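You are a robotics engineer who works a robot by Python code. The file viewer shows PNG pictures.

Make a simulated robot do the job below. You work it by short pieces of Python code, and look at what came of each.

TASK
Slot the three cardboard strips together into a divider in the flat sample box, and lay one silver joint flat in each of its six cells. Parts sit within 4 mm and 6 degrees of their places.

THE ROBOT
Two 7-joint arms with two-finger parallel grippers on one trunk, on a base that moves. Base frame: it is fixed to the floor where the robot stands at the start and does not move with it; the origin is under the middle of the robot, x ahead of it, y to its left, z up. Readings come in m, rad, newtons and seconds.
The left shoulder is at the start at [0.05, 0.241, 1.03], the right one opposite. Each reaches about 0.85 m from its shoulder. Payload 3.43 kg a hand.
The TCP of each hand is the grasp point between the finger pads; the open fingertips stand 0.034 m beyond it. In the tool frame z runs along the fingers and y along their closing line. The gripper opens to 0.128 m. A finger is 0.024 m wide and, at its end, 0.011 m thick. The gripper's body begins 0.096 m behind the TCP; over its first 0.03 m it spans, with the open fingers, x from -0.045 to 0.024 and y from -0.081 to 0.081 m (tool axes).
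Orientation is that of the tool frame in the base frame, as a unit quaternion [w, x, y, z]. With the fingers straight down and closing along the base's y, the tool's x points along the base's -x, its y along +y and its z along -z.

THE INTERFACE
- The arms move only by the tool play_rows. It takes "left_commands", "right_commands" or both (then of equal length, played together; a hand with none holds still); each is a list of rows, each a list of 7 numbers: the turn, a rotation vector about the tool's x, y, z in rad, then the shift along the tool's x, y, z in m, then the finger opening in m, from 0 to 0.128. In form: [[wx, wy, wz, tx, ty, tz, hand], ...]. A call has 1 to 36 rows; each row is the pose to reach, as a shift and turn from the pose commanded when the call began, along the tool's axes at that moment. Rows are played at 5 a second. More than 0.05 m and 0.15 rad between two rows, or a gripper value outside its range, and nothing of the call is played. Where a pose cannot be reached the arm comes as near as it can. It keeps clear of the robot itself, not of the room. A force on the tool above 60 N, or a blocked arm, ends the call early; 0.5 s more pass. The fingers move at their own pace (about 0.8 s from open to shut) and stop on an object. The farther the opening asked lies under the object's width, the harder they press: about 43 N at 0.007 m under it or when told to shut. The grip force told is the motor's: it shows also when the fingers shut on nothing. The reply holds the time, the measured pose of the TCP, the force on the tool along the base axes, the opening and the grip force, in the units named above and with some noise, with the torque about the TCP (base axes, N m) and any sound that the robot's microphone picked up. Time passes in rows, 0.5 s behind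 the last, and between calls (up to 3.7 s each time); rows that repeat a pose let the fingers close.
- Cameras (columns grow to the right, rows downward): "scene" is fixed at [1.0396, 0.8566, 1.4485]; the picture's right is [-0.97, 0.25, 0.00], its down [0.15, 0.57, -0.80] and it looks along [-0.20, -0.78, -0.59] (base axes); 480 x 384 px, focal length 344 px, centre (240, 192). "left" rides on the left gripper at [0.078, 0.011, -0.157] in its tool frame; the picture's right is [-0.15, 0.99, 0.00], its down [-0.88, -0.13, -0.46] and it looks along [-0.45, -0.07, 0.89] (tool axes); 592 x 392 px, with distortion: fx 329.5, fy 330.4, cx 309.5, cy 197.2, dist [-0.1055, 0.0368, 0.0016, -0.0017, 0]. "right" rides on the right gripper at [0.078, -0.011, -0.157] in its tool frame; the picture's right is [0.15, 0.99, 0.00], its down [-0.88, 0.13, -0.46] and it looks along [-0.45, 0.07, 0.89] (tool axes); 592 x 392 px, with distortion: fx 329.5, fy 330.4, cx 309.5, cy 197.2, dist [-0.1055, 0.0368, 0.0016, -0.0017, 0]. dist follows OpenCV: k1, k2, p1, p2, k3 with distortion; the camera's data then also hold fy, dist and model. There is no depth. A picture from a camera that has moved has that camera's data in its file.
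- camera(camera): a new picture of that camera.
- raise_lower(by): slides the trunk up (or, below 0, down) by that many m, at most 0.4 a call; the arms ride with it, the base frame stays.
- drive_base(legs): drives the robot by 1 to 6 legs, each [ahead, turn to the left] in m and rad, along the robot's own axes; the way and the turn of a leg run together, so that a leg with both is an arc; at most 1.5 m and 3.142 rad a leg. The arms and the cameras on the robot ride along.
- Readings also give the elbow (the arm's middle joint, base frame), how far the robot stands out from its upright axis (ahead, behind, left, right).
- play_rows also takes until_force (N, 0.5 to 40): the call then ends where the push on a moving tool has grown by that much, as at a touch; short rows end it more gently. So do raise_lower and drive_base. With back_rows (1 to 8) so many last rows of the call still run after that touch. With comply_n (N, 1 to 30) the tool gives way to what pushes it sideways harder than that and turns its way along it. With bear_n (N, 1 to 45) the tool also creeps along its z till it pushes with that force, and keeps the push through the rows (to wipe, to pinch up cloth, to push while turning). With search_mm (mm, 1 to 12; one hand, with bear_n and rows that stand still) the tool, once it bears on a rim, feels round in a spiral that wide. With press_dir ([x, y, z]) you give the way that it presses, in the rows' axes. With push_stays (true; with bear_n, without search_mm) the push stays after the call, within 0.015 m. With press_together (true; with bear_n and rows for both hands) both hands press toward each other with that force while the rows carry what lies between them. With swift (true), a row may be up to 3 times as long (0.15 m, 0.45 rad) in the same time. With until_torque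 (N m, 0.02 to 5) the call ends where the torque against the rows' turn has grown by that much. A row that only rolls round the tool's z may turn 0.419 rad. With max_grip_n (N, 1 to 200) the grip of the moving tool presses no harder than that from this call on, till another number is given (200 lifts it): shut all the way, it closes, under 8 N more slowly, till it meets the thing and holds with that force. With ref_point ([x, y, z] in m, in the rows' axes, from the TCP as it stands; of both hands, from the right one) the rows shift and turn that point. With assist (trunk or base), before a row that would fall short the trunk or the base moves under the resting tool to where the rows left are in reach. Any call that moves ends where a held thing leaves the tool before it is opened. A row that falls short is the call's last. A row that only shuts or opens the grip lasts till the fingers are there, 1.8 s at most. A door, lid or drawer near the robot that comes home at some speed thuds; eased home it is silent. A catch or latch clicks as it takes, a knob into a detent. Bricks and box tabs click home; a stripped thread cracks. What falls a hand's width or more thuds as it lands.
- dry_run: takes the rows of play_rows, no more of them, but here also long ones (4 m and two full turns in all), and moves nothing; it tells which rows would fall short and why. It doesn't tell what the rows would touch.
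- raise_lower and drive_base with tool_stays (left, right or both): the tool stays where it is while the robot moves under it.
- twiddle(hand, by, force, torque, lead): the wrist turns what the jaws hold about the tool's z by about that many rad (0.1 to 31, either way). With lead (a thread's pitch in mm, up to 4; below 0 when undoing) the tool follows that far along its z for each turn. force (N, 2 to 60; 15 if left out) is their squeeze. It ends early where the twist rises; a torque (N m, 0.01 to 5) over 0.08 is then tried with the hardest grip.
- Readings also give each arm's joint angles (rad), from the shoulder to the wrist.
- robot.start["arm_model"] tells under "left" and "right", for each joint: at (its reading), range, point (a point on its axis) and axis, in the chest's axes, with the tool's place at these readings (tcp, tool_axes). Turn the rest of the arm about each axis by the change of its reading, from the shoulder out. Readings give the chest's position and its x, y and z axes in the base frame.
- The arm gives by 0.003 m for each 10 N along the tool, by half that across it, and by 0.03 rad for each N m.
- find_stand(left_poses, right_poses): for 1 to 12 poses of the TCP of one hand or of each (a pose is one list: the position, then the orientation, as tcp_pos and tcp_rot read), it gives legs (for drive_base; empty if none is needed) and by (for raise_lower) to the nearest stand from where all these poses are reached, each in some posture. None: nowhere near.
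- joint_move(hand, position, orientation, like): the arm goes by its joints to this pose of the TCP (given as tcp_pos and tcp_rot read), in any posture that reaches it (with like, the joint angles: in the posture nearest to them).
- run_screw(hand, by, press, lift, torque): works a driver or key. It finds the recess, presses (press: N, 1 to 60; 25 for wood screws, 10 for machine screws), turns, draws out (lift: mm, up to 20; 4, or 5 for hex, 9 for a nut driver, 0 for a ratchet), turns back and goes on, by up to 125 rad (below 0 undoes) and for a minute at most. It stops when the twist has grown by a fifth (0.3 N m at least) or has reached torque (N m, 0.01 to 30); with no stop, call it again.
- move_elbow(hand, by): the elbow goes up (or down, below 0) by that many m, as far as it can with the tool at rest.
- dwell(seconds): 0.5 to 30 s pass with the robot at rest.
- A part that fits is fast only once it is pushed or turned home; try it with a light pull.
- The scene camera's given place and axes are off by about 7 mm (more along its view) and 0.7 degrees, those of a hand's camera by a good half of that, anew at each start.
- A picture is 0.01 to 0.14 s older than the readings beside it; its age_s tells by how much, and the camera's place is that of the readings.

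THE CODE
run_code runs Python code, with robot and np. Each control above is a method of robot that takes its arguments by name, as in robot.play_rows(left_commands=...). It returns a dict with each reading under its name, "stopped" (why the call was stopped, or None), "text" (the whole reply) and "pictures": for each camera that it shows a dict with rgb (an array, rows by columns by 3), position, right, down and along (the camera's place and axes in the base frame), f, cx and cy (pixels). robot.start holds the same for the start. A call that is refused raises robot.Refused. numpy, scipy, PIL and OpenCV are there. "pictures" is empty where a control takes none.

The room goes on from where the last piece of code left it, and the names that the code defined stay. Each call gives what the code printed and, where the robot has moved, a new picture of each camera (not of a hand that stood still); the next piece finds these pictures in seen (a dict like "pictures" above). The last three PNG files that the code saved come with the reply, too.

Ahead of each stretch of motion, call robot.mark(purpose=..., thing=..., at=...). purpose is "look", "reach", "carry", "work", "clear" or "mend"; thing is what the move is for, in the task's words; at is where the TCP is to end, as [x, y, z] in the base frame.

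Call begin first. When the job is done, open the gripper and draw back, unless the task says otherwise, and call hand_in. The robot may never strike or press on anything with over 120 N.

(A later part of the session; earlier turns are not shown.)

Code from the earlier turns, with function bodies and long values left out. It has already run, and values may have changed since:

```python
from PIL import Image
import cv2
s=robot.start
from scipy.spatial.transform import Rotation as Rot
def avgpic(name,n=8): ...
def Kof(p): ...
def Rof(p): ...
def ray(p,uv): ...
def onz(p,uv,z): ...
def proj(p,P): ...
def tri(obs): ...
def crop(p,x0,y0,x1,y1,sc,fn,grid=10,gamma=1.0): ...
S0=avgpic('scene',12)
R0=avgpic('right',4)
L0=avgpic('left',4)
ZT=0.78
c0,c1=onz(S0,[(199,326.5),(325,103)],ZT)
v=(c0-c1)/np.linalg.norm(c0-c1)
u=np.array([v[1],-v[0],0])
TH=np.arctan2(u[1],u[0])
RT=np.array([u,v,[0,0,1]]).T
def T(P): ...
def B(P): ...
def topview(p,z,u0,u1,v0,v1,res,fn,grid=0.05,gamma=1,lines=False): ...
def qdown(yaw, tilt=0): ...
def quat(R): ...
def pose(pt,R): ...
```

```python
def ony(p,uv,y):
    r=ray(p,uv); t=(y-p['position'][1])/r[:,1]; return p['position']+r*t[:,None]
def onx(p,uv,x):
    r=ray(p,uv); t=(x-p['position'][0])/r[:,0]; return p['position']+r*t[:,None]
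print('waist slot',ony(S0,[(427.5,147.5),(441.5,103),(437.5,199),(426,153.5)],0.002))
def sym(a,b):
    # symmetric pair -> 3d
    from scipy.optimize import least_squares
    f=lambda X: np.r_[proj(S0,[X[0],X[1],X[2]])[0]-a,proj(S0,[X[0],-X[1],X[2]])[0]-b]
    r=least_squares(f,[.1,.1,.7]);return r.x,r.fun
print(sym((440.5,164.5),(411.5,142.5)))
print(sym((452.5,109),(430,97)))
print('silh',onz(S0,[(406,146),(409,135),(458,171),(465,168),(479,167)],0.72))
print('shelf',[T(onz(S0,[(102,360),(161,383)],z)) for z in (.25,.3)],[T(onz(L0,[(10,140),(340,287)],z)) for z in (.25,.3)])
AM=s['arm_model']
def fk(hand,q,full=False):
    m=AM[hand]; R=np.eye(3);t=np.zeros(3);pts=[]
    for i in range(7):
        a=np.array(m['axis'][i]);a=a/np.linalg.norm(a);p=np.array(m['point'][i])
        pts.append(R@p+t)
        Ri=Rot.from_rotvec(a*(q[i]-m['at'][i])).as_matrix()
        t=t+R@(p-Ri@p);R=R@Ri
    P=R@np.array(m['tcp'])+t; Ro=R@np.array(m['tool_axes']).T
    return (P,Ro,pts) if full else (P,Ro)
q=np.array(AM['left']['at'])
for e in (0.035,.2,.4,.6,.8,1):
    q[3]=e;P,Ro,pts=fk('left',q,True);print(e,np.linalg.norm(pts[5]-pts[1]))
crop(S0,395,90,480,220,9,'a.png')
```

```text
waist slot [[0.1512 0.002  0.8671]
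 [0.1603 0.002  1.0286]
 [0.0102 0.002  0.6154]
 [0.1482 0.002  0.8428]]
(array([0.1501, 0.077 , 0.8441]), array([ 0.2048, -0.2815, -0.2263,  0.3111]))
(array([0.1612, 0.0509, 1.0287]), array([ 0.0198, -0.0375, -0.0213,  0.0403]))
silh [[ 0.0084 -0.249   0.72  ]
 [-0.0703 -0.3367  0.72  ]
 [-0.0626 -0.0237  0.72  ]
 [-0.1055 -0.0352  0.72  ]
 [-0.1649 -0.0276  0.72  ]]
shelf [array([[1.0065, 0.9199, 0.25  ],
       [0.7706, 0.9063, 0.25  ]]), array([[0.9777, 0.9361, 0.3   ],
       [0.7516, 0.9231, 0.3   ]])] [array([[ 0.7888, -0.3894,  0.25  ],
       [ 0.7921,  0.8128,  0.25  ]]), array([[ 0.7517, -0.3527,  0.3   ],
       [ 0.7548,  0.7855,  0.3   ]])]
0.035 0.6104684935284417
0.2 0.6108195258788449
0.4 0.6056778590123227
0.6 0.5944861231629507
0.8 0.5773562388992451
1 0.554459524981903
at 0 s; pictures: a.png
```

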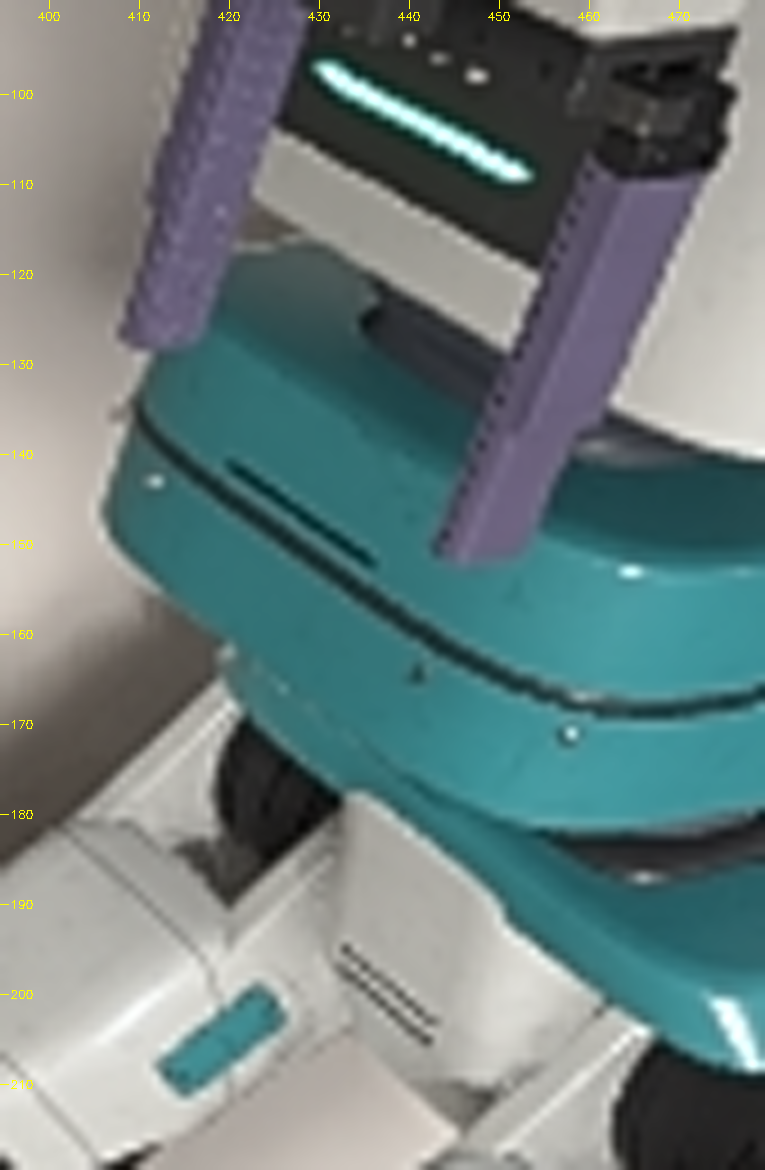

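```python
from scipy.optimize import least_squares
crop(S0,50,290,150,384,9,'a.png')
print('hip',sym((470,212),(424,174)), 'knee',sym((410,268),(372,226)))
print('slots',T(onz(S0,[(161.3,166),(173,169),(192.3,164.5),(184,173.5)],ZT+.05)))
def ik(hand,Pc,Rc,q0=None,n=1):
    m=AM[hand];lo,hi=np.array(m['range']).T;lo=lo+.05;hi=hi-.05
    q0=np.array(m['at'] if q0 is None else q0);best=None
    for k in range(n):
        qs=np.clip(q0+(np.random.randn(7)*.7 if k else 0),lo+1e-3,hi-1e-3)
        def f(q):
            P,R=fk(hand,q);return np.r_[(P-Pc),.2*Rot.from_matrix(R@Rc.T).as_rotvec(),3e-4*(q-q0)]
        r=least_squares(f,qs,bounds=(lo,hi),max_nfev=60)
        e=np.linalg.norm(r.fun[:6])
        if best is None or e<best[0]:best=(e,r.x)
        if e<5e-4:break
    return best
def tochest(st,pt,R):
    bu,bv,h,z=st;Rb=RT@Rot.from_euler('z',np.radians(h)).as_matrix()
    return Rb.T@(B(pt)-B([bu,bv,z])),Rb.T@R
d=np.radians
for st in [(.345,.54,-25,1.08),(.345,.54,-25,1.18),(.345,.50,-25,1.15)]:
    print(st)
    for hand,pt,yw in [('left',(.94,.48,.845),-90),('left',(1.022,.81,.845),-90),('left',(1.022,.81,.92),-90),('left',(1.05,.87,.84),-90),('left',(.995,.81,.85),0),('left',(.67,.68,.83),0),('left',(.67,.68,.92),0),('left',(.64,.81,.83),0),('left',(.64,.81,.92),0),('left',(.67,.89,.83),0),('right',(.85,.48,.845),90),('right',(.85,.48,.845),-90)]:
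        e,q=ik(hand,*tochest(st,pt,qdown(d(yw))),n=2);print(hand,pt,yw,round(e,4),q.round(2))
```

```text
hip (array([-0.0153,  0.1277,  0.6457]), array([ 0.2295, -0.2854, -0.2659,  0.3307])) knee (array([0.1583, 0.1324, 0.3914]), array([-0.6863,  0.5796,  0.7898, -0.6671]))
slots [[0.9409 0.5004 0.83  ]
 [0.8945 0.5014 0.83  ]
 [0.8488 0.4517 0.83  ]
 [0.8468 0.5111 0.83  ]]
(0.345, 0.54, -25, 1.08)
left (0.94, 0.48, 0.845) -90 0.0 [ 1.66  0.53 -1.72  1.26  1.68 -1.49 -0.41]
left (1.022, 0.81, 0.845) -90 0.0 [ 1.71  1.13 -1.79  1.14  1.66 -1.51 -1.13]
left (1.022, 0.81, 0.92) -90 0.0 [ 1.85  1.1  -1.76  1.11  1.65 -1.69 -1.14]
left (1.05, 0.87, 0.84) -90 0.0 [ 1.65  1.08 -1.74  0.84  1.67 -1.52 -1.38]
left (0.995, 0.81, 0.85) 0 0.0 [ 1.75  1.22 -1.81  1.31  1.65 -1.52  0.52]
left (0.67, 0.68, 0.83) 0 0.0346 [ 2.36  1.16 -2.52  2.46  1.73 -1.27  1.55]
left (0.67, 0.68, 0.92) 0 0.0266 [ 2.78  1.15 -2.52  2.46  2.08 -1.44  1.48]
left (0.64, 0.81, 0.83) 0 0.049 [ 2.1   2.16 -2.    2.46  1.59 -1.86  0.83]
left (0.64, 0.81, 0.92) 0 0.041 [ 1.84  2.02 -1.38  2.46  2.   -1.96  0.97]
left (0.67, 0.89, 0.83) 0 0.0041 [ 1.76  2.35 -1.72  2.46  1.49 -1.67  0.56]
right (0.85, 0.48, 0.845) 90 0.117 [ 2.19 -0.33 -2.31  1.65 -1.57  0.53 -2.95]
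right (0.85, 0.48, 0.845) -90 0.0076 [ 1.57 -0.35 -1.57  0.79 -1.57  1.54 -0.87]
(0.345, 0.54, -25, 1.18)
left (0.94, 0.48, 0.845) -90 0.0 [ 1.51  0.49 -1.81  1.2   1.62 -1.3  -0.43]
left (1.022, 0.81, 0.845) -90 0.0 [ 1.47  1.09 -1.77  1.08  1.67 -1.3  -1.15]
left (1.022, 0.81, 0.92) -90 0.0 [ 1.66  1.12 -1.8   1.14  1.67 -1.45 -1.13]
left (1.05, 0.87, 0.84) -90 0.0 [ 1.42  1.02 -1.75  0.75  1.74 -1.31 -1.42]
left (0.995, 0.81, 0.85) 0 0.0 [ 1.56  1.18 -1.87  1.26  1.66 -1.27  0.51]
left (0.67, 0.68, 0.83) 0 0.0154 [ 1.91  1.14 -2.52  2.46  1.2  -1.08  1.78]
left (0.67, 0.68, 0.92) 0 0.034 [ 2.31  1.16 -2.52  2.46  1.69 -1.25  1.56]
left (0.64, 0.81, 0.83) 0 0.0285 [ 1.62  2.03 -2.2   2.46  1.19 -1.26  0.92]
left (0.64, 0.81, 0.92) 0 0.0483 [ 2.02  2.15 -2.    2.46  1.56 -1.78  0.82]
left (0.67, 0.89, 0.83) 0 0.0 [ 1.52  2.24 -2.04  2.39  1.2  -1.2   0.65]
right (0.85, 0.48, 0.845) 90 0.1032 [ 1.93 -0.35 -2.4   1.52 -1.72  0.51 -2.95]
right (0.85, 0.48, 0.845) -90 0.0112 [ 1.34 -0.35 -1.57  0.76 -1.78  1.43 -0.89]
(0.345, 0.5, -25, 1.15)
left (0.94, 0.48, 0.845) -90 0.0 [ 1.54  0.64 -1.75  1.34  1.59 -1.37 -0.43]
left (1.022, 0.81, 0.845) -90 0.0 [ 1.56  1.16 -1.81  1.06  1.69 -1.35 -1.24]
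left (1.022, 0.81, 0.92) -90 0.0 [ 1.73  1.18 -1.79  1.1   1.66 -1.53 -1.23]
left (1.05, 0.87, 0.84) -90 0.0 [ 1.49  1.06 -1.77  0.68  1.76 -1.37 -1.53]
left (0.995, 0.81, 0.85) 0 0.0 [ 1.62  1.25 -1.86  1.24  1.67 -1.35  0.42]
left (0.67, 0.68, 0.83) 0 0.0292 [ 2.07  1.46 -2.52  2.46  1.35 -1.27  1.43]
left (0.67, 0.68, 0.92) 0 0.0403 [ 2.51  1.5  -2.52  2.46  1.75 -1.57  1.36]
left (0.64, 0.81, 0.83) 0 0.0249 [ 1.52  2.23 -1.96  2.46  1.34 -1.3   0.68]
left (0.64, 0.81, 0.92) 0 0.0357 [ 2.03  2.31 -1.78  2.46  1.63 -1.93  0.66]
left (0.67, 0.89, 0.83) 0 0.0 [ 1.59  2.38 -1.92  2.34  1.32 -1.34  0.43]
right (0.85, 0.48, 0.845) 90 0.1083 [ 1.92 -0.35 -2.25  1.51 -1.7   0.65 -2.95]
right (0.85, 0.48, 0.845) -90 0.0256 [ 1.4  -0.35 -1.57  0.87 -1.74  1.42 -0.78]
at 0 s; pictures: a.png
```

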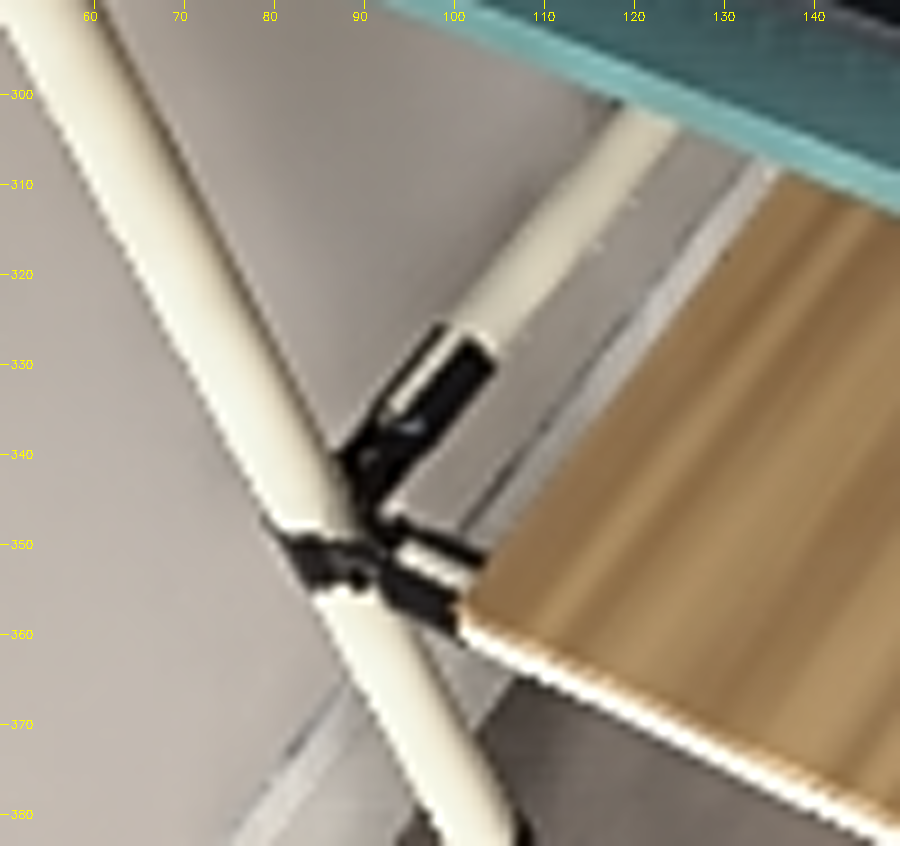

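```python
print('wall',T(onz(S0,[(105,367),(103,370)],0)))
st=(.36,.55,-15,1.13)
for hand,pt,yw in [('left',(.94,.48,.845),-90),('left',(.94,.48,.93),-90),('left',(1.022,.81,.845),-90),('left',(1.022,.81,.92),-90),('left',(1.022,.81,.845),90),('left',(.94,.48,.845),90),('left',(1.05,.87,.84),-90),('left',(.995,.83,.85),0),('right',(.85,.48,.845),90),('right',(.85,.48,.845),-90)]:
    e,q=ik(hand,*tochest(st,pt,qdown(d(yw))),n=4);print(hand,pt,yw,round(e,4),q.round(2))
def sim(legs,x=0,y=0,h=0):
    out=[]
    for L,t in legs:
        for i in range(50):
            x+=L/50*np.cos(h+t/100);y+=L/50*np.sin(h+t/100);h+=t/50;out.append((x,y,h))
    return np.array(out)
goal=B([.36,.55,0]);hg=TH+d(-15)
mk=lambda a:[[.2,a[0]],[a[1],0],[.2,hg-a[0]]]
r=least_squares(lambda a:sim(mk(a))[-1,:2]-goal[:2],[.5,.3]);legs=mk(r.x);print(legs)
tr=sim(legs)
for x,y,h in tr[9::10]:
    Rb=Rot.from_euler('z',h).as_matrix()
    print([T(np.array([x,y,0])+Rb@np.array([a,b,0]))[:2].round(2).tolist() for a,b in [(0,0),(.22,.19),(-.28,.22),(.05,-.22),(.22,-.19),(.43,-.2),(.3,-.49)]])
```

```text
wall [[1.1186 0.8576 0.    ]
 [1.1178 0.8708 0.    ]]
left (0.94, 0.48, 0.845) -90 0.0 [ 1.57  0.19 -1.76  1.    1.68 -1.41 -0.51]
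left (0.94, 0.48, 0.93) -90 0.0 [ 1.7   0.2  -1.7   1.01  1.74 -1.55 -0.51]
left (1.022, 0.81, 0.845) -90 0.0 [ 1.58  0.82 -1.77  1.    1.68 -1.41 -1.14]
left (1.022, 0.81, 0.92) -90 0.0 [ 1.71  0.82 -1.75  1.01  1.69 -1.56 -1.13]
left (1.022, 0.81, 0.845) 90 0.0 [ 1.58  0.82 -1.78  1.    1.69 -1.41  2.  ]
left (0.94, 0.48, 0.845) 90 0.0 [ 1.59  0.19 -1.8   1.    1.71 -1.39  2.63]
left (1.05, 0.87, 0.84) -90 0.0 [ 1.54  0.75 -1.76  0.66  1.73 -1.42 -1.41]
left (0.995, 0.83, 0.85) 0 0.0 [ 1.61  0.94 -1.8   1.18  1.67 -1.4   0.48]
right (0.85, 0.48, 0.845) 90 0.0902 [ 2.11 -0.19 -2.42  1.73 -1.57  0.54 -2.95]
right (0.85, 0.48, 0.845) -90 0.0 [ 1.49 -0.04 -1.62  1.13 -1.63  1.5  -0.66]
[[0.2, np.float64(0.6355090058163076)], [np.float64(0.31361007584348205), 0], [0.2, np.float64(-1.5421624168280448)]]
[[0.03, 0.03], [0.06, 0.32], [-0.32, -0.01], [0.22, -0.1], [0.32, 0.04], [0.48, 0.18], [0.59, -0.12]]
[[0.06, 0.06], [0.05, 0.35], [-0.29, -0.03], [0.26, -0.04], [0.34, 0.11], [0.48, 0.27], [0.63, -0.01]]
[[0.08, 0.09], [0.03, 0.38], [-0.25, -0.04], [0.29, 0.02], [0.36, 0.18], [0.47, 0.35], [0.65, 0.09]]
[[0.1, 0.12], [0.01, 0.4], [-0.22, -0.04], [0.32, 0.08], [0.36, 0.25], [0.46, 0.44], [0.67, 0.2]]
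[[0.11, 0.16], [-0.01, 0.43], [-0.18, -0.04], [0.34, 0.15], [0.36, 0.32], [0.43, 0.52], [0.67, 0.31]]
[[0.13, 0.22], [0.01, 0.49], [-0.16, 0.02], [0.36, 0.21], [0.38, 0.38], [0.45, 0.58], [0.69, 0.37]]
[[0.15, 0.28], [0.03, 0.55], [-0.14, 0.08], [0.37, 0.27], [0.39, 0.44], [0.46, 0.64], [0.7, 0.43]]
[[0.17, 0.34], [0.05, 0.61], [-0.12, 0.14], [0.39, 0.33], [0.41, 0.5], [0.48, 0.7], [0.72, 0.49]]
[[0.18, 0.4], [0.07, 0.67], [-0.11, 0.2], [0.41, 0.39], [0.43, 0.56], [0.5, 0.76], [0.74, 0.55]]
[[0.2, 0.46], [0.08, 0.73], [-0.09, 0.26], [0.43, 0.45], [0.45, 0.62], [0.52, 0.82], [0.76, 0.61]]
[[0.22, 0.5], [0.19, 0.79], [-0.12, 0.39], [0.43, 0.42], [0.5, 0.57], [0.63, 0.74], [0.79, 0.47]]
[[0.25, 0.53], [0.3, 0.81], [-0.11, 0.53], [0.42, 0.38], [0.54, 0.51], [0.71, 0.63], [0.78, 0.33]]
[[0.28, 0.55], [0.42, 0.8], [-0.06, 0.66], [0.4, 0.36], [0.55, 0.44], [0.75, 0.51], [0.73, 0.19]]
[[0.32, 0.55], [0.53, 0.75], [0.03, 0.76], [0.38, 0.34], [0.55, 0.37], [0.76, 0.37], [0.64, 0.08]]
[[0.36, 0.55], [0.62, 0.68], [0.15, 0.83], [0.35, 0.32], [0.52, 0.31], [0.72, 0.25], [0.52, -0.0]]
at 0 s; pictures: none, as the robot has not moved
```

```python
robot.mark(purpose="reach",thing="cardboard strips",at=[float(x) for x in B([.724,.634,1.135])])
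r=robot.raise_lower(by=0.1);print(r['stopped'])
r=robot.drive_base(legs=[[float(a),float(b)] for a,b in legs]);print(r['text'])
last=r
x,y,h=r['robot x, y, heading'];print(T([x,y,0]),np.degrees(h-TH))
```

```text
None
time_s: 9.5
left_tcp_pos: [0.9649, 0.0987, 1.135]
left_tcp_rot: [0.0, 0.41, 0.912, -0.001]
left_wrist_force: [-1.1, 0.0, 0.0]
left_moment: [-0.04, 0.0, -0.03]
left_grip_width: 0.1281
left_finger_force: 0.1
left_joint angles: [2.159, 0.766, -1.421, 1.95, 2.201, -1.897, 1.325]
left_elbow: [1.1111, 0.3404, 1.2628]
right_tcp_pos: [0.7614, -0.1842, 1.0783]
right_tcp_rot: [-0.001, 0.413, 0.911, 0.001]
right_wrist_force: [0.6, 0.6, 1.0]
right_moment: [0.02, -0.04, -0.03]
right_grip_width: 0.1283
right_finger_force: 0.0
right_joint angles: [1.857, 0.681, -1.33, 1.805, -1.239, 1.916, -1.93]
right_elbow: [0.4931, -0.265, 1.206]
trunk travel left (down, up): [-0.301, 0.1]
robot x, y, heading: [0.6133, 0.2317, -0.848]
stands out: [0.453, 0.28, 0.504, 0.487]
chest position: [0.6159, 0.2317, 1.1293]
chest axes: [[0.6611, -0.7503, -0.0001], [0.7503, 0.6611, 0.0001], [0.0, -0.0001, 1.0]]
[0.3509 0.5538 0.    ] -11.639407094981316
at 10 s; pictures: scene, right, left
```

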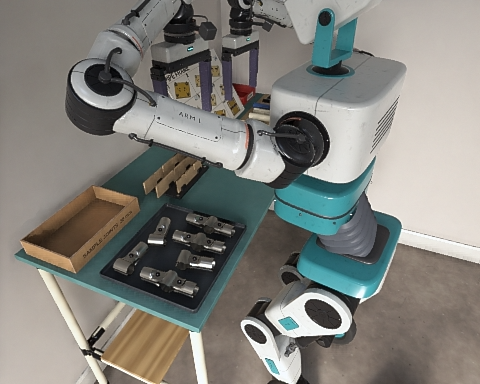

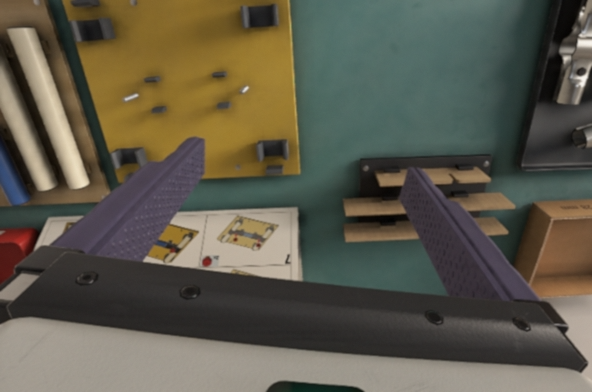

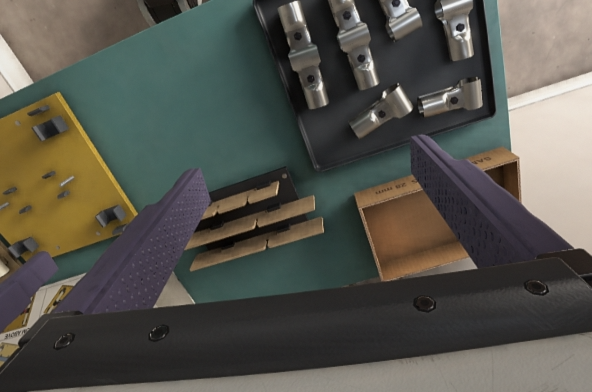

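```python
L1=avgpic('left',8);R1=avgpic('right',8)
crop(L1,175,155,335,280,8,'a.png',gamma=.85)
crop(R1,335,145,525,255,7,'b.png',gamma=.85)
crop(L1,250,0,530,290,4.5,'c.png',grid=20,gamma=.85)
```

```text
at 10 s; pictures: a.png, b.png, c.png
```

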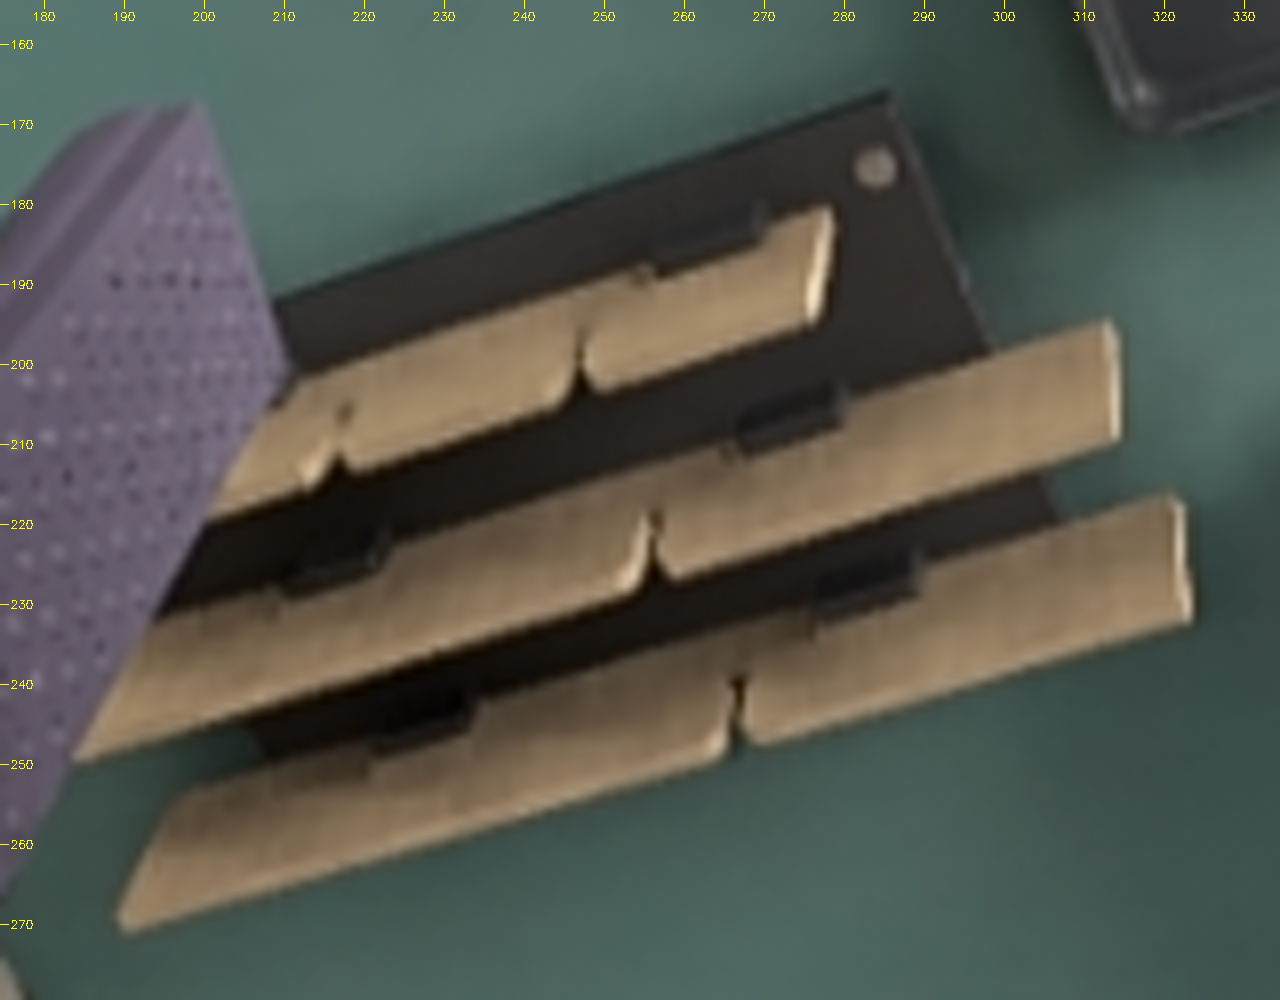

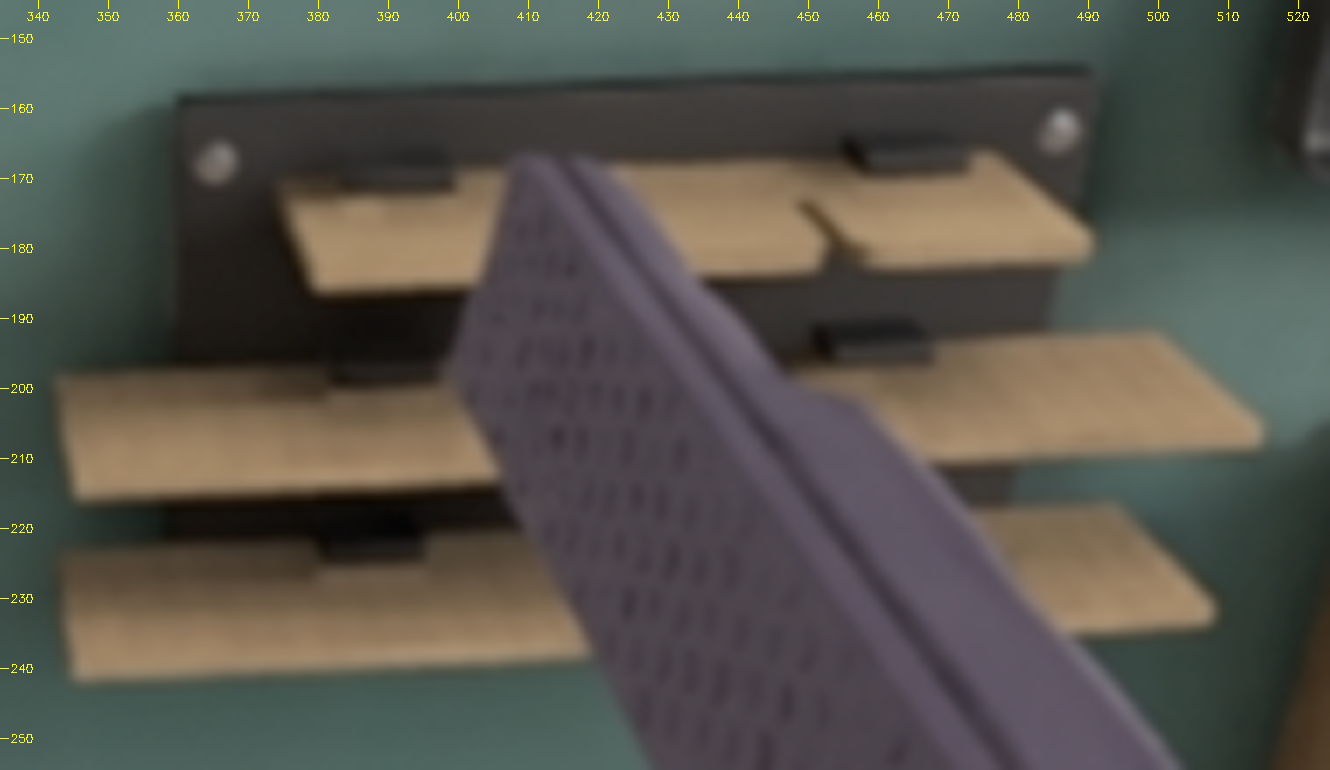

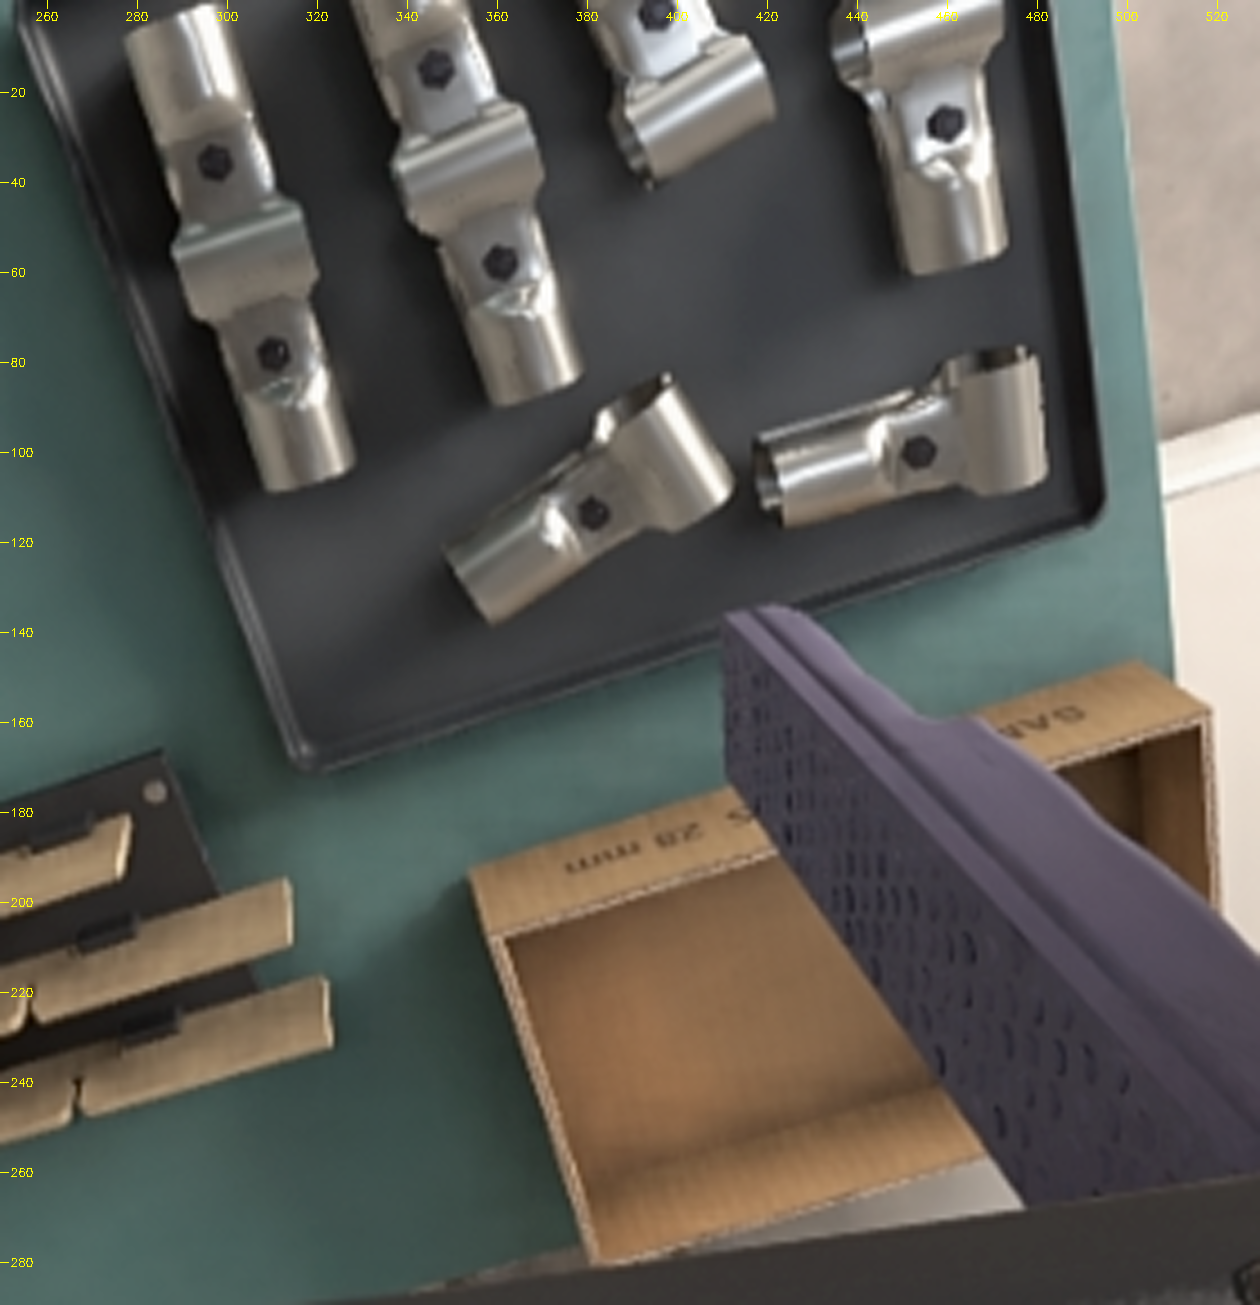

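```python
def state(n=1):
    rs=[robot.camera(camera='scene') for _ in range(n)]
    return rs
r=robot.camera(camera='left');print(r['text'])
def Rq(q): return Rot.from_quat([q[1],q[2],q[3],q[0]]).as_matrix()
for hand,p in (('left',L1),('right',R1)):
    P=np.array(last[hand+'_tcp_pos']);R=Rq(last[hand+'_tcp_rot'])
    print(hand,proj(p,[P+R@np.array([x,y,.034]) for y in(-.064,.064) for x in (.012,-.012)]))
    print(R.T@(p['position']-P),R.T@Rof(p))
for nm,o in dict(screwA=[(283.8,175.3),(486,163.2),(177.5,194.9)],sh=[(276,194),(490.5,179.7),(176,181)],mh=[(313.7,209),(515,206.8),(155.7,186)],fh=[(322.6,231.7),(508,232.5),(143,182.5)],fl=[(189.8,270),(345,241),(184,146)]).items():
    X,e=tri([(L1,o[0]),(R1,o[1])]);X2,e2=tri([(L1,o[0]),(R1,o[1]),(S0,o[2])]);print(nm,T(X),e,T(X2),e2)
a=np.hstack([crop(L1,175,155,225,215,10,'t.png',5),crop(L1,395,125,445,185,10,'t.png',5)])
b=np.hstack([crop(R1,175,125,225,185,10,'t.png',5),crop(R1,385,155,435,215,10,'t.png',5)])
Image.fromarray(np.vstack([a,b])).save('t.png')
```

```text
taken
left [[203.2458 165.7836]
 [213.8041 199.682 ]
 [410.6572 136.0451]
 [411.3122 172.7297]]
[ 0.0765  0.0125 -0.1553] [[-0.149  -0.8797 -0.4515]
 [ 0.9888 -0.1326 -0.068 ]
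 [-0.0001 -0.4565  0.8897]]
right [[206.2091 138.3148]
 [205.7764 174.6016]
 [411.8076 167.3707]
 [401.6379 200.8344]]
[ 0.0786 -0.0111 -0.1566] [[ 0.147  -0.8797 -0.4521]
 [ 0.9891  0.1304  0.0677]
 [-0.0005 -0.4572  0.8894]]
screwA [0.8287 0.5709 0.7862] [array([-0.1, -0.4]), array([-0. ,  0.5])] [0.8323 0.5724 0.7864] [array([1.5, 1.2]), array([0.5, 2.7]), array([2.1, 0.7])]
sh [0.8367 0.5576 0.8295] [array([-0.3, -1. ]), array([-0. ,  1.2])] [0.8403 0.5591 0.8296] [array([1.5, 0.7]), array([0.5, 3.5]), array([2.1, 0.8])]
mh [0.8821 0.6041 0.8298] [array([-0.2, -0.9]), array([0., 1.])] [0.8861 0.6058 0.8287] [array([1.6, 0.5]), array([0.1, 2.8]), array([1.9, 0.7])]
fh [0.9273 0.6035 0.8298] [array([-0.2, -1.1]), array([0. , 1.2])] [0.9322 0.6056 0.8285] [array([1.8, 0.5]), array([0.1, 3.3]), array([2.2, 0.9])]
fl [0.9241 0.3524 0.8305] [array([-0.1, -0.7]), array([-0. ,  0.9])] [0.929  0.3533 0.8306] [array([1.6, 1.2]), array([0.6, 3.5]), array([2.2, 1. ])]
at 10 s; pictures: t.png
```

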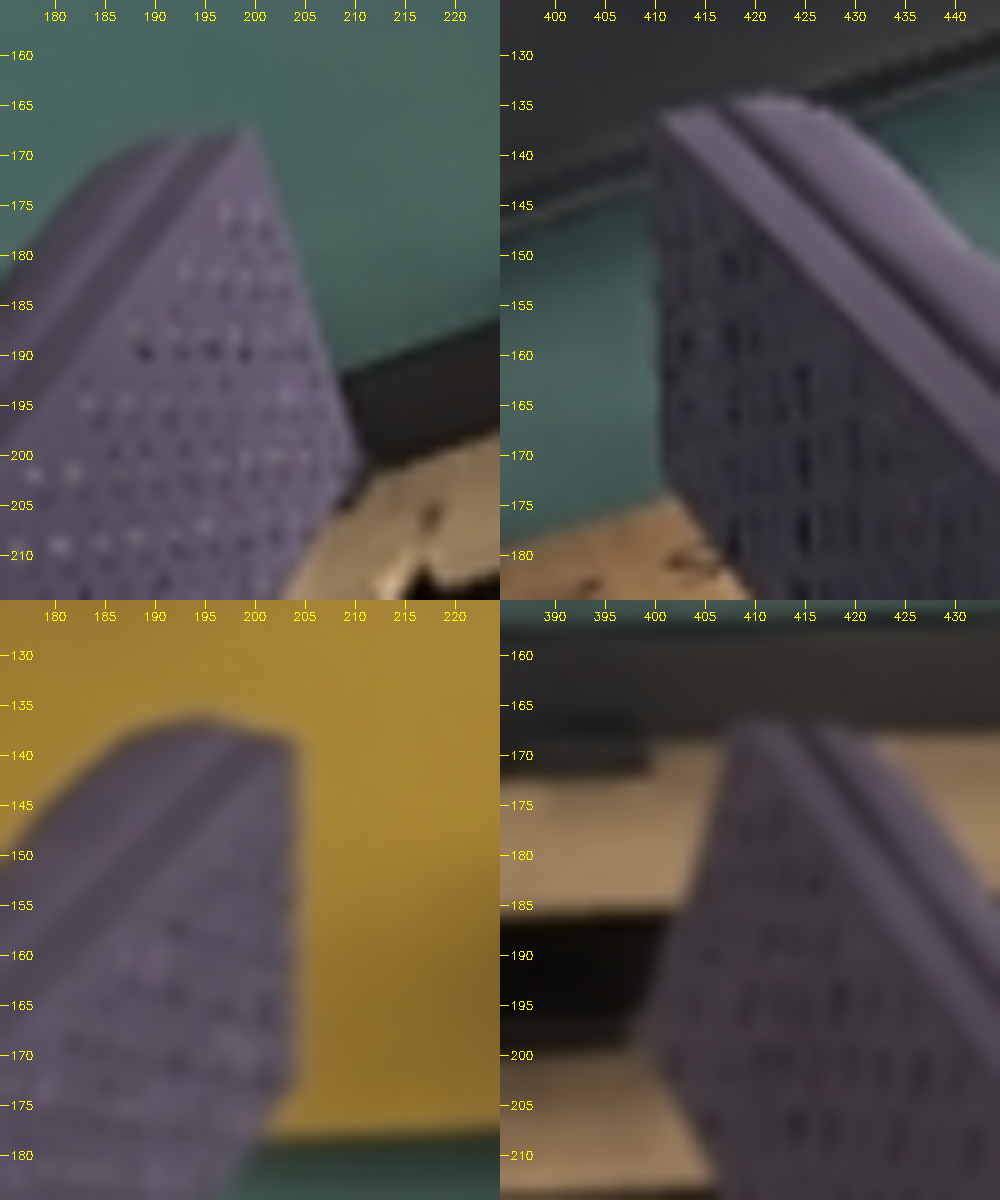

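```python
ps=[robot.camera(camera='left')['pictures']['left'] for _ in range(6)]
print(np.array([p['position'] for p in ps]),np.array([p['along'] for p in ps]))
print(robot.camera(camera='left').keys())
from scipy.spatial.transform import Slerp
CMD={h:[np.array(last[h+'_tcp_pos']),Rq(last[h+'_tcp_rot']),0.128] for h in('left','right')}
def path(hand,wps,vmax=.04,wmax=.13,n=None,smooth=True):
    # wps: list of (table pos, R(base), opening). returns list of (P,R,g), eased, corners rounded
    P=[CMD[hand][0]]+[B(w[0]) for w in wps];Rs=[CMD[hand][1]]+[w[1] for w in wps];G=[CMD[hand][2]]+[w[2] for w in wps]
    L=[max(np.linalg.norm(P[i+1]-P[i])/vmax,np.linalg.norm(Rot.from_matrix(Rs[i].T@Rs[i+1]).as_rotvec())/wmax,1e-3) for i in range(len(wps))]
    S=np.r_[0,np.cumsum(L)]
    if n is None: n=int(np.ceil(S[-1]+ (1.2 if smooth else 0)))
    w=np.ones(n)
    if smooth and n>=3: w[0]=w[-1]=.45
    t=np.cumsum(w)/w.sum()*S[-1];t[-1]=S[-1]
    sl=Slerp(S,Rot.from_matrix(Rs));P=np.array(P)
    return [(np.array([np.interp(a,S,P[:,k]) for k in range(3)]),sl(min(a,S[-1])).as_matrix(),float(np.interp(a,S,G))) for a in t]
def rows(hand,pl):
    P0,R0_,_=CMD[hand]
    return [[float(x) for x in np.r_[Rot.from_matrix(R0_.T@R).as_rotvec(),R0_.T@(P-P0),g]] for P,R,g in pl]
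def show(r,hands=('left',)):
    print('stopped:',r['stopped'],'t',r['time_s'])
    for h in hands:
        R=Rq(r[h+'_tcp_rot'])
        print(h,'pos',T(r[h+'_tcp_pos']),'cmd',T(CMD[h][0]),'roterr',np.degrees(T(Rot.from_matrix(R@CMD[h][1].T).as_rotvec())).round(2),'F',T(r[h+'_wrist_force']).round(1),'M',T(r[h+'_moment']).round(2),'w',r[h+'_grip_width'],'gf',r[h+'_finger_force'],'q',r[h+'_joint angles'])
    for l in r['text'].split('\n'):
        if not l.startswith(('left_','right_','time_s','trunk','robot x','stands','chest axes')):print('  >',l)
def play(left=None,right=None,dry=False,**kw):
    global last
    pls={h:list(p) for h,p in(('left',left),('right',right)) if p}
    n=max(len(p) for p in pls.values())
    for h in pls: pls[h]+= [pls[h][-1]]*(n-len(pls[h]))
    a={h+'_commands':rows(h,p) for h,p in pls.items()}
    if dry:
        r=robot.dry_run(**a);print(n,'rows;',r['text']);return r
    r=robot.play_rows(**a,**kw);last=r
    for h,p in pls.items():
        CMD[h]=list(p[-1]) if not r['stopped'] else [np.array(r[h+'_tcp_pos']),Rq(r[h+'_tcp_rot']),p[-1][2]]
    show(r,pls.keys());return r
def mark(p,t,at): robot.mark(purpose=p,thing=t,at=[float(x) for x in B(at)])
print(T(CMD['left'][0]),T(CMD['right'][0]))
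pl=path('left',[((.926,.478,.915),qdown(d(-90.5)),.03)])
play(left=pl,dry=True)
```

```text
[[0.9236 0.1645 1.2902]
 [0.9236 0.1645 1.2902]
 [0.9236 0.1645 1.2902]
 [0.9236 0.1645 1.2902]
 [0.9236 0.1645 1.2902]
 [0.9236 0.1645 1.2902]] [[ 0.2481 -0.3844 -0.8892]
 [ 0.2481 -0.3844 -0.8892]
 [ 0.2481 -0.3844 -0.8892]
 [ 0.2481 -0.3844 -0.8892]
 [ 0.2481 -0.3844 -0.8892]
 [ 0.2481 -0.3844 -0.8892]]
dict_keys(['stopped', 'text', 'taken', 'pictures'])
[0.7118 0.6589 1.135 ] [0.7192 0.3105 1.0783]
12 rows; every row is in reach
at 10 s; pictures: scene
```

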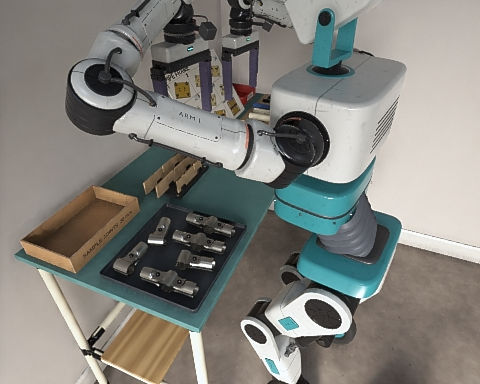

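```python
mark('reach','first long cardboard strip',(.926,.478,.84))
r=play(left=path('left',[((.926,.478,.90),qdown(d(-90.5)),.03)]))
L2=avgpic('left',6);L2['r']=r
crop(L2,150,0,470,320,4,'a.png',grid=20)
P=np.array(r['left_tcp_pos']);R=Rq(r['left_tcp_rot']);print(R.T@(L2['position']-P),R.T@Rof(L2))
```

```text
stopped: None t 12.3
left pos [0.9244 0.4775 0.9008] cmd [0.926 0.478 0.9  ] roterr [ 0.26  0.26 -0.19] F [ 0.5 -0.3 -0.5] M [ 0.01 -0.    0.  ] w 0.0302 gf 0.2 q [1.62, 0.087, -1.646, 0.927, 1.655, -1.548, -0.541]
  > left joints allow a turn about the tool's z of: [2.443, -3.491]
  > chest position: [0.6167, 0.2318, 1.1283]
[ 0.0779  0.0128 -0.1557] [[-0.1451 -0.8798 -0.4527]
 [ 0.9894 -0.1293 -0.0659]
 [-0.0006 -0.4574  0.8892]]
at 12 s; pictures: scene, left, a.png
```

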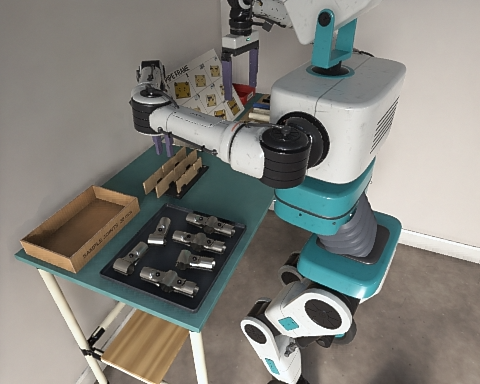

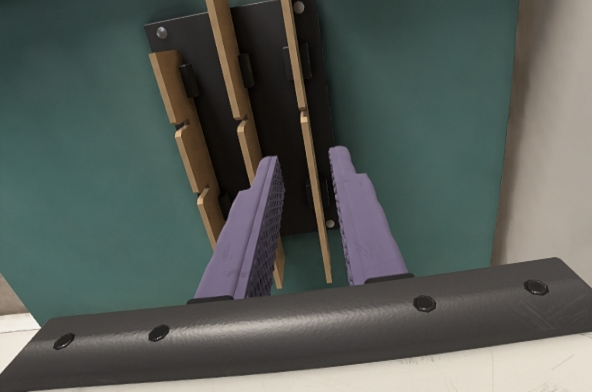

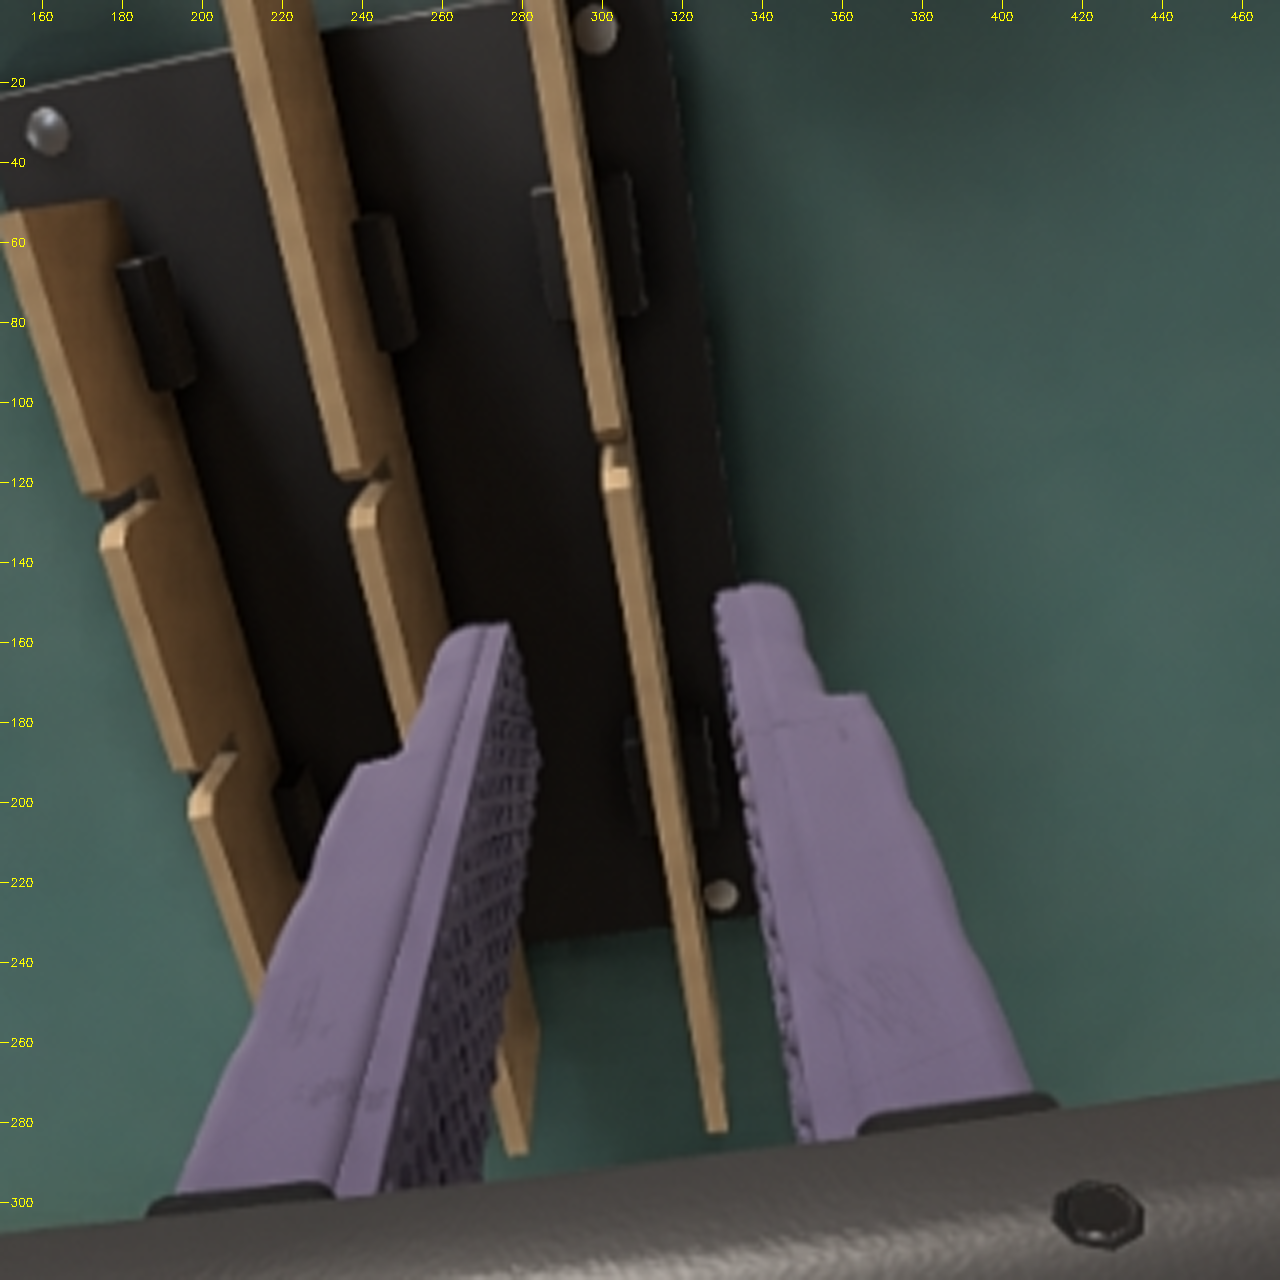

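```python
print(r['pictures'].keys())
for p in list(r['pictures'].values())+[seen['left']]:
    print(R.T@(p['position']-P),T(p['position']))
print(T(L2['position']))
for nm,o in dict(screwA=[(283.8,175.3),(486,163.2),(161.3,32.2)],sh=[(276,194),(490.5,179.7),(152,52.5)],fl=[(189.8,270),(345,241),(328.7,282.3)]).items():
    X,e=tri([(L1,o[0]),(L2,o[2])]);X2,e2=tri([(L1,o[0]),(R1,o[1]),(L2,o[2])]);print(nm,T(X),e,T(X2),e2)
topview(L2,.83,.82,.96,.34,.62,.0002,'a.png',grid=.01)
crop(L2,265,95,355,200,10,'b.png',5)
print(proj(L2,[P+R@np.array([x,y,.034]) for y in(-.0151,.0151) for x in (.012,-.012)]))
```

```text
dict_keys([])
[ 0.0779  0.0128 -0.1557] [0.9389 0.5546 1.0568]
[0.9389 0.5546 1.0568]
screwA [0.8282 0.5734 0.7911] [array([ 0.9, -0. ]), array([-0.2,  2.2])] [0.8281 0.5724 0.7874] [array([ 0.5, -0.8]), array([1.4, 0.3]), array([2.1, 3.7])]
sh [0.8365 0.56   0.8349] [array([ 0.8, -0.1]), array([-0.1,  2. ])] [0.8359 0.5589 0.8307] [array([ 0.2, -1.3]), array([1.4, 1. ]), array([2.4, 3.6])]
fl [0.9237 0.3547 0.8327] [array([ 0.4, -0.4]), array([0.3, 1.2])] [0.9239 0.3527 0.8302] [array([ 0., -1.]), array([0.2, 0.6]), array([0.7, 0.9])]
[[279.648  155.8494]
 [286.5588 190.8916]
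 [328.8314 148.9813]
 [333.3543 184.6778]]
at 12 s; pictures: a.png, b.png
```

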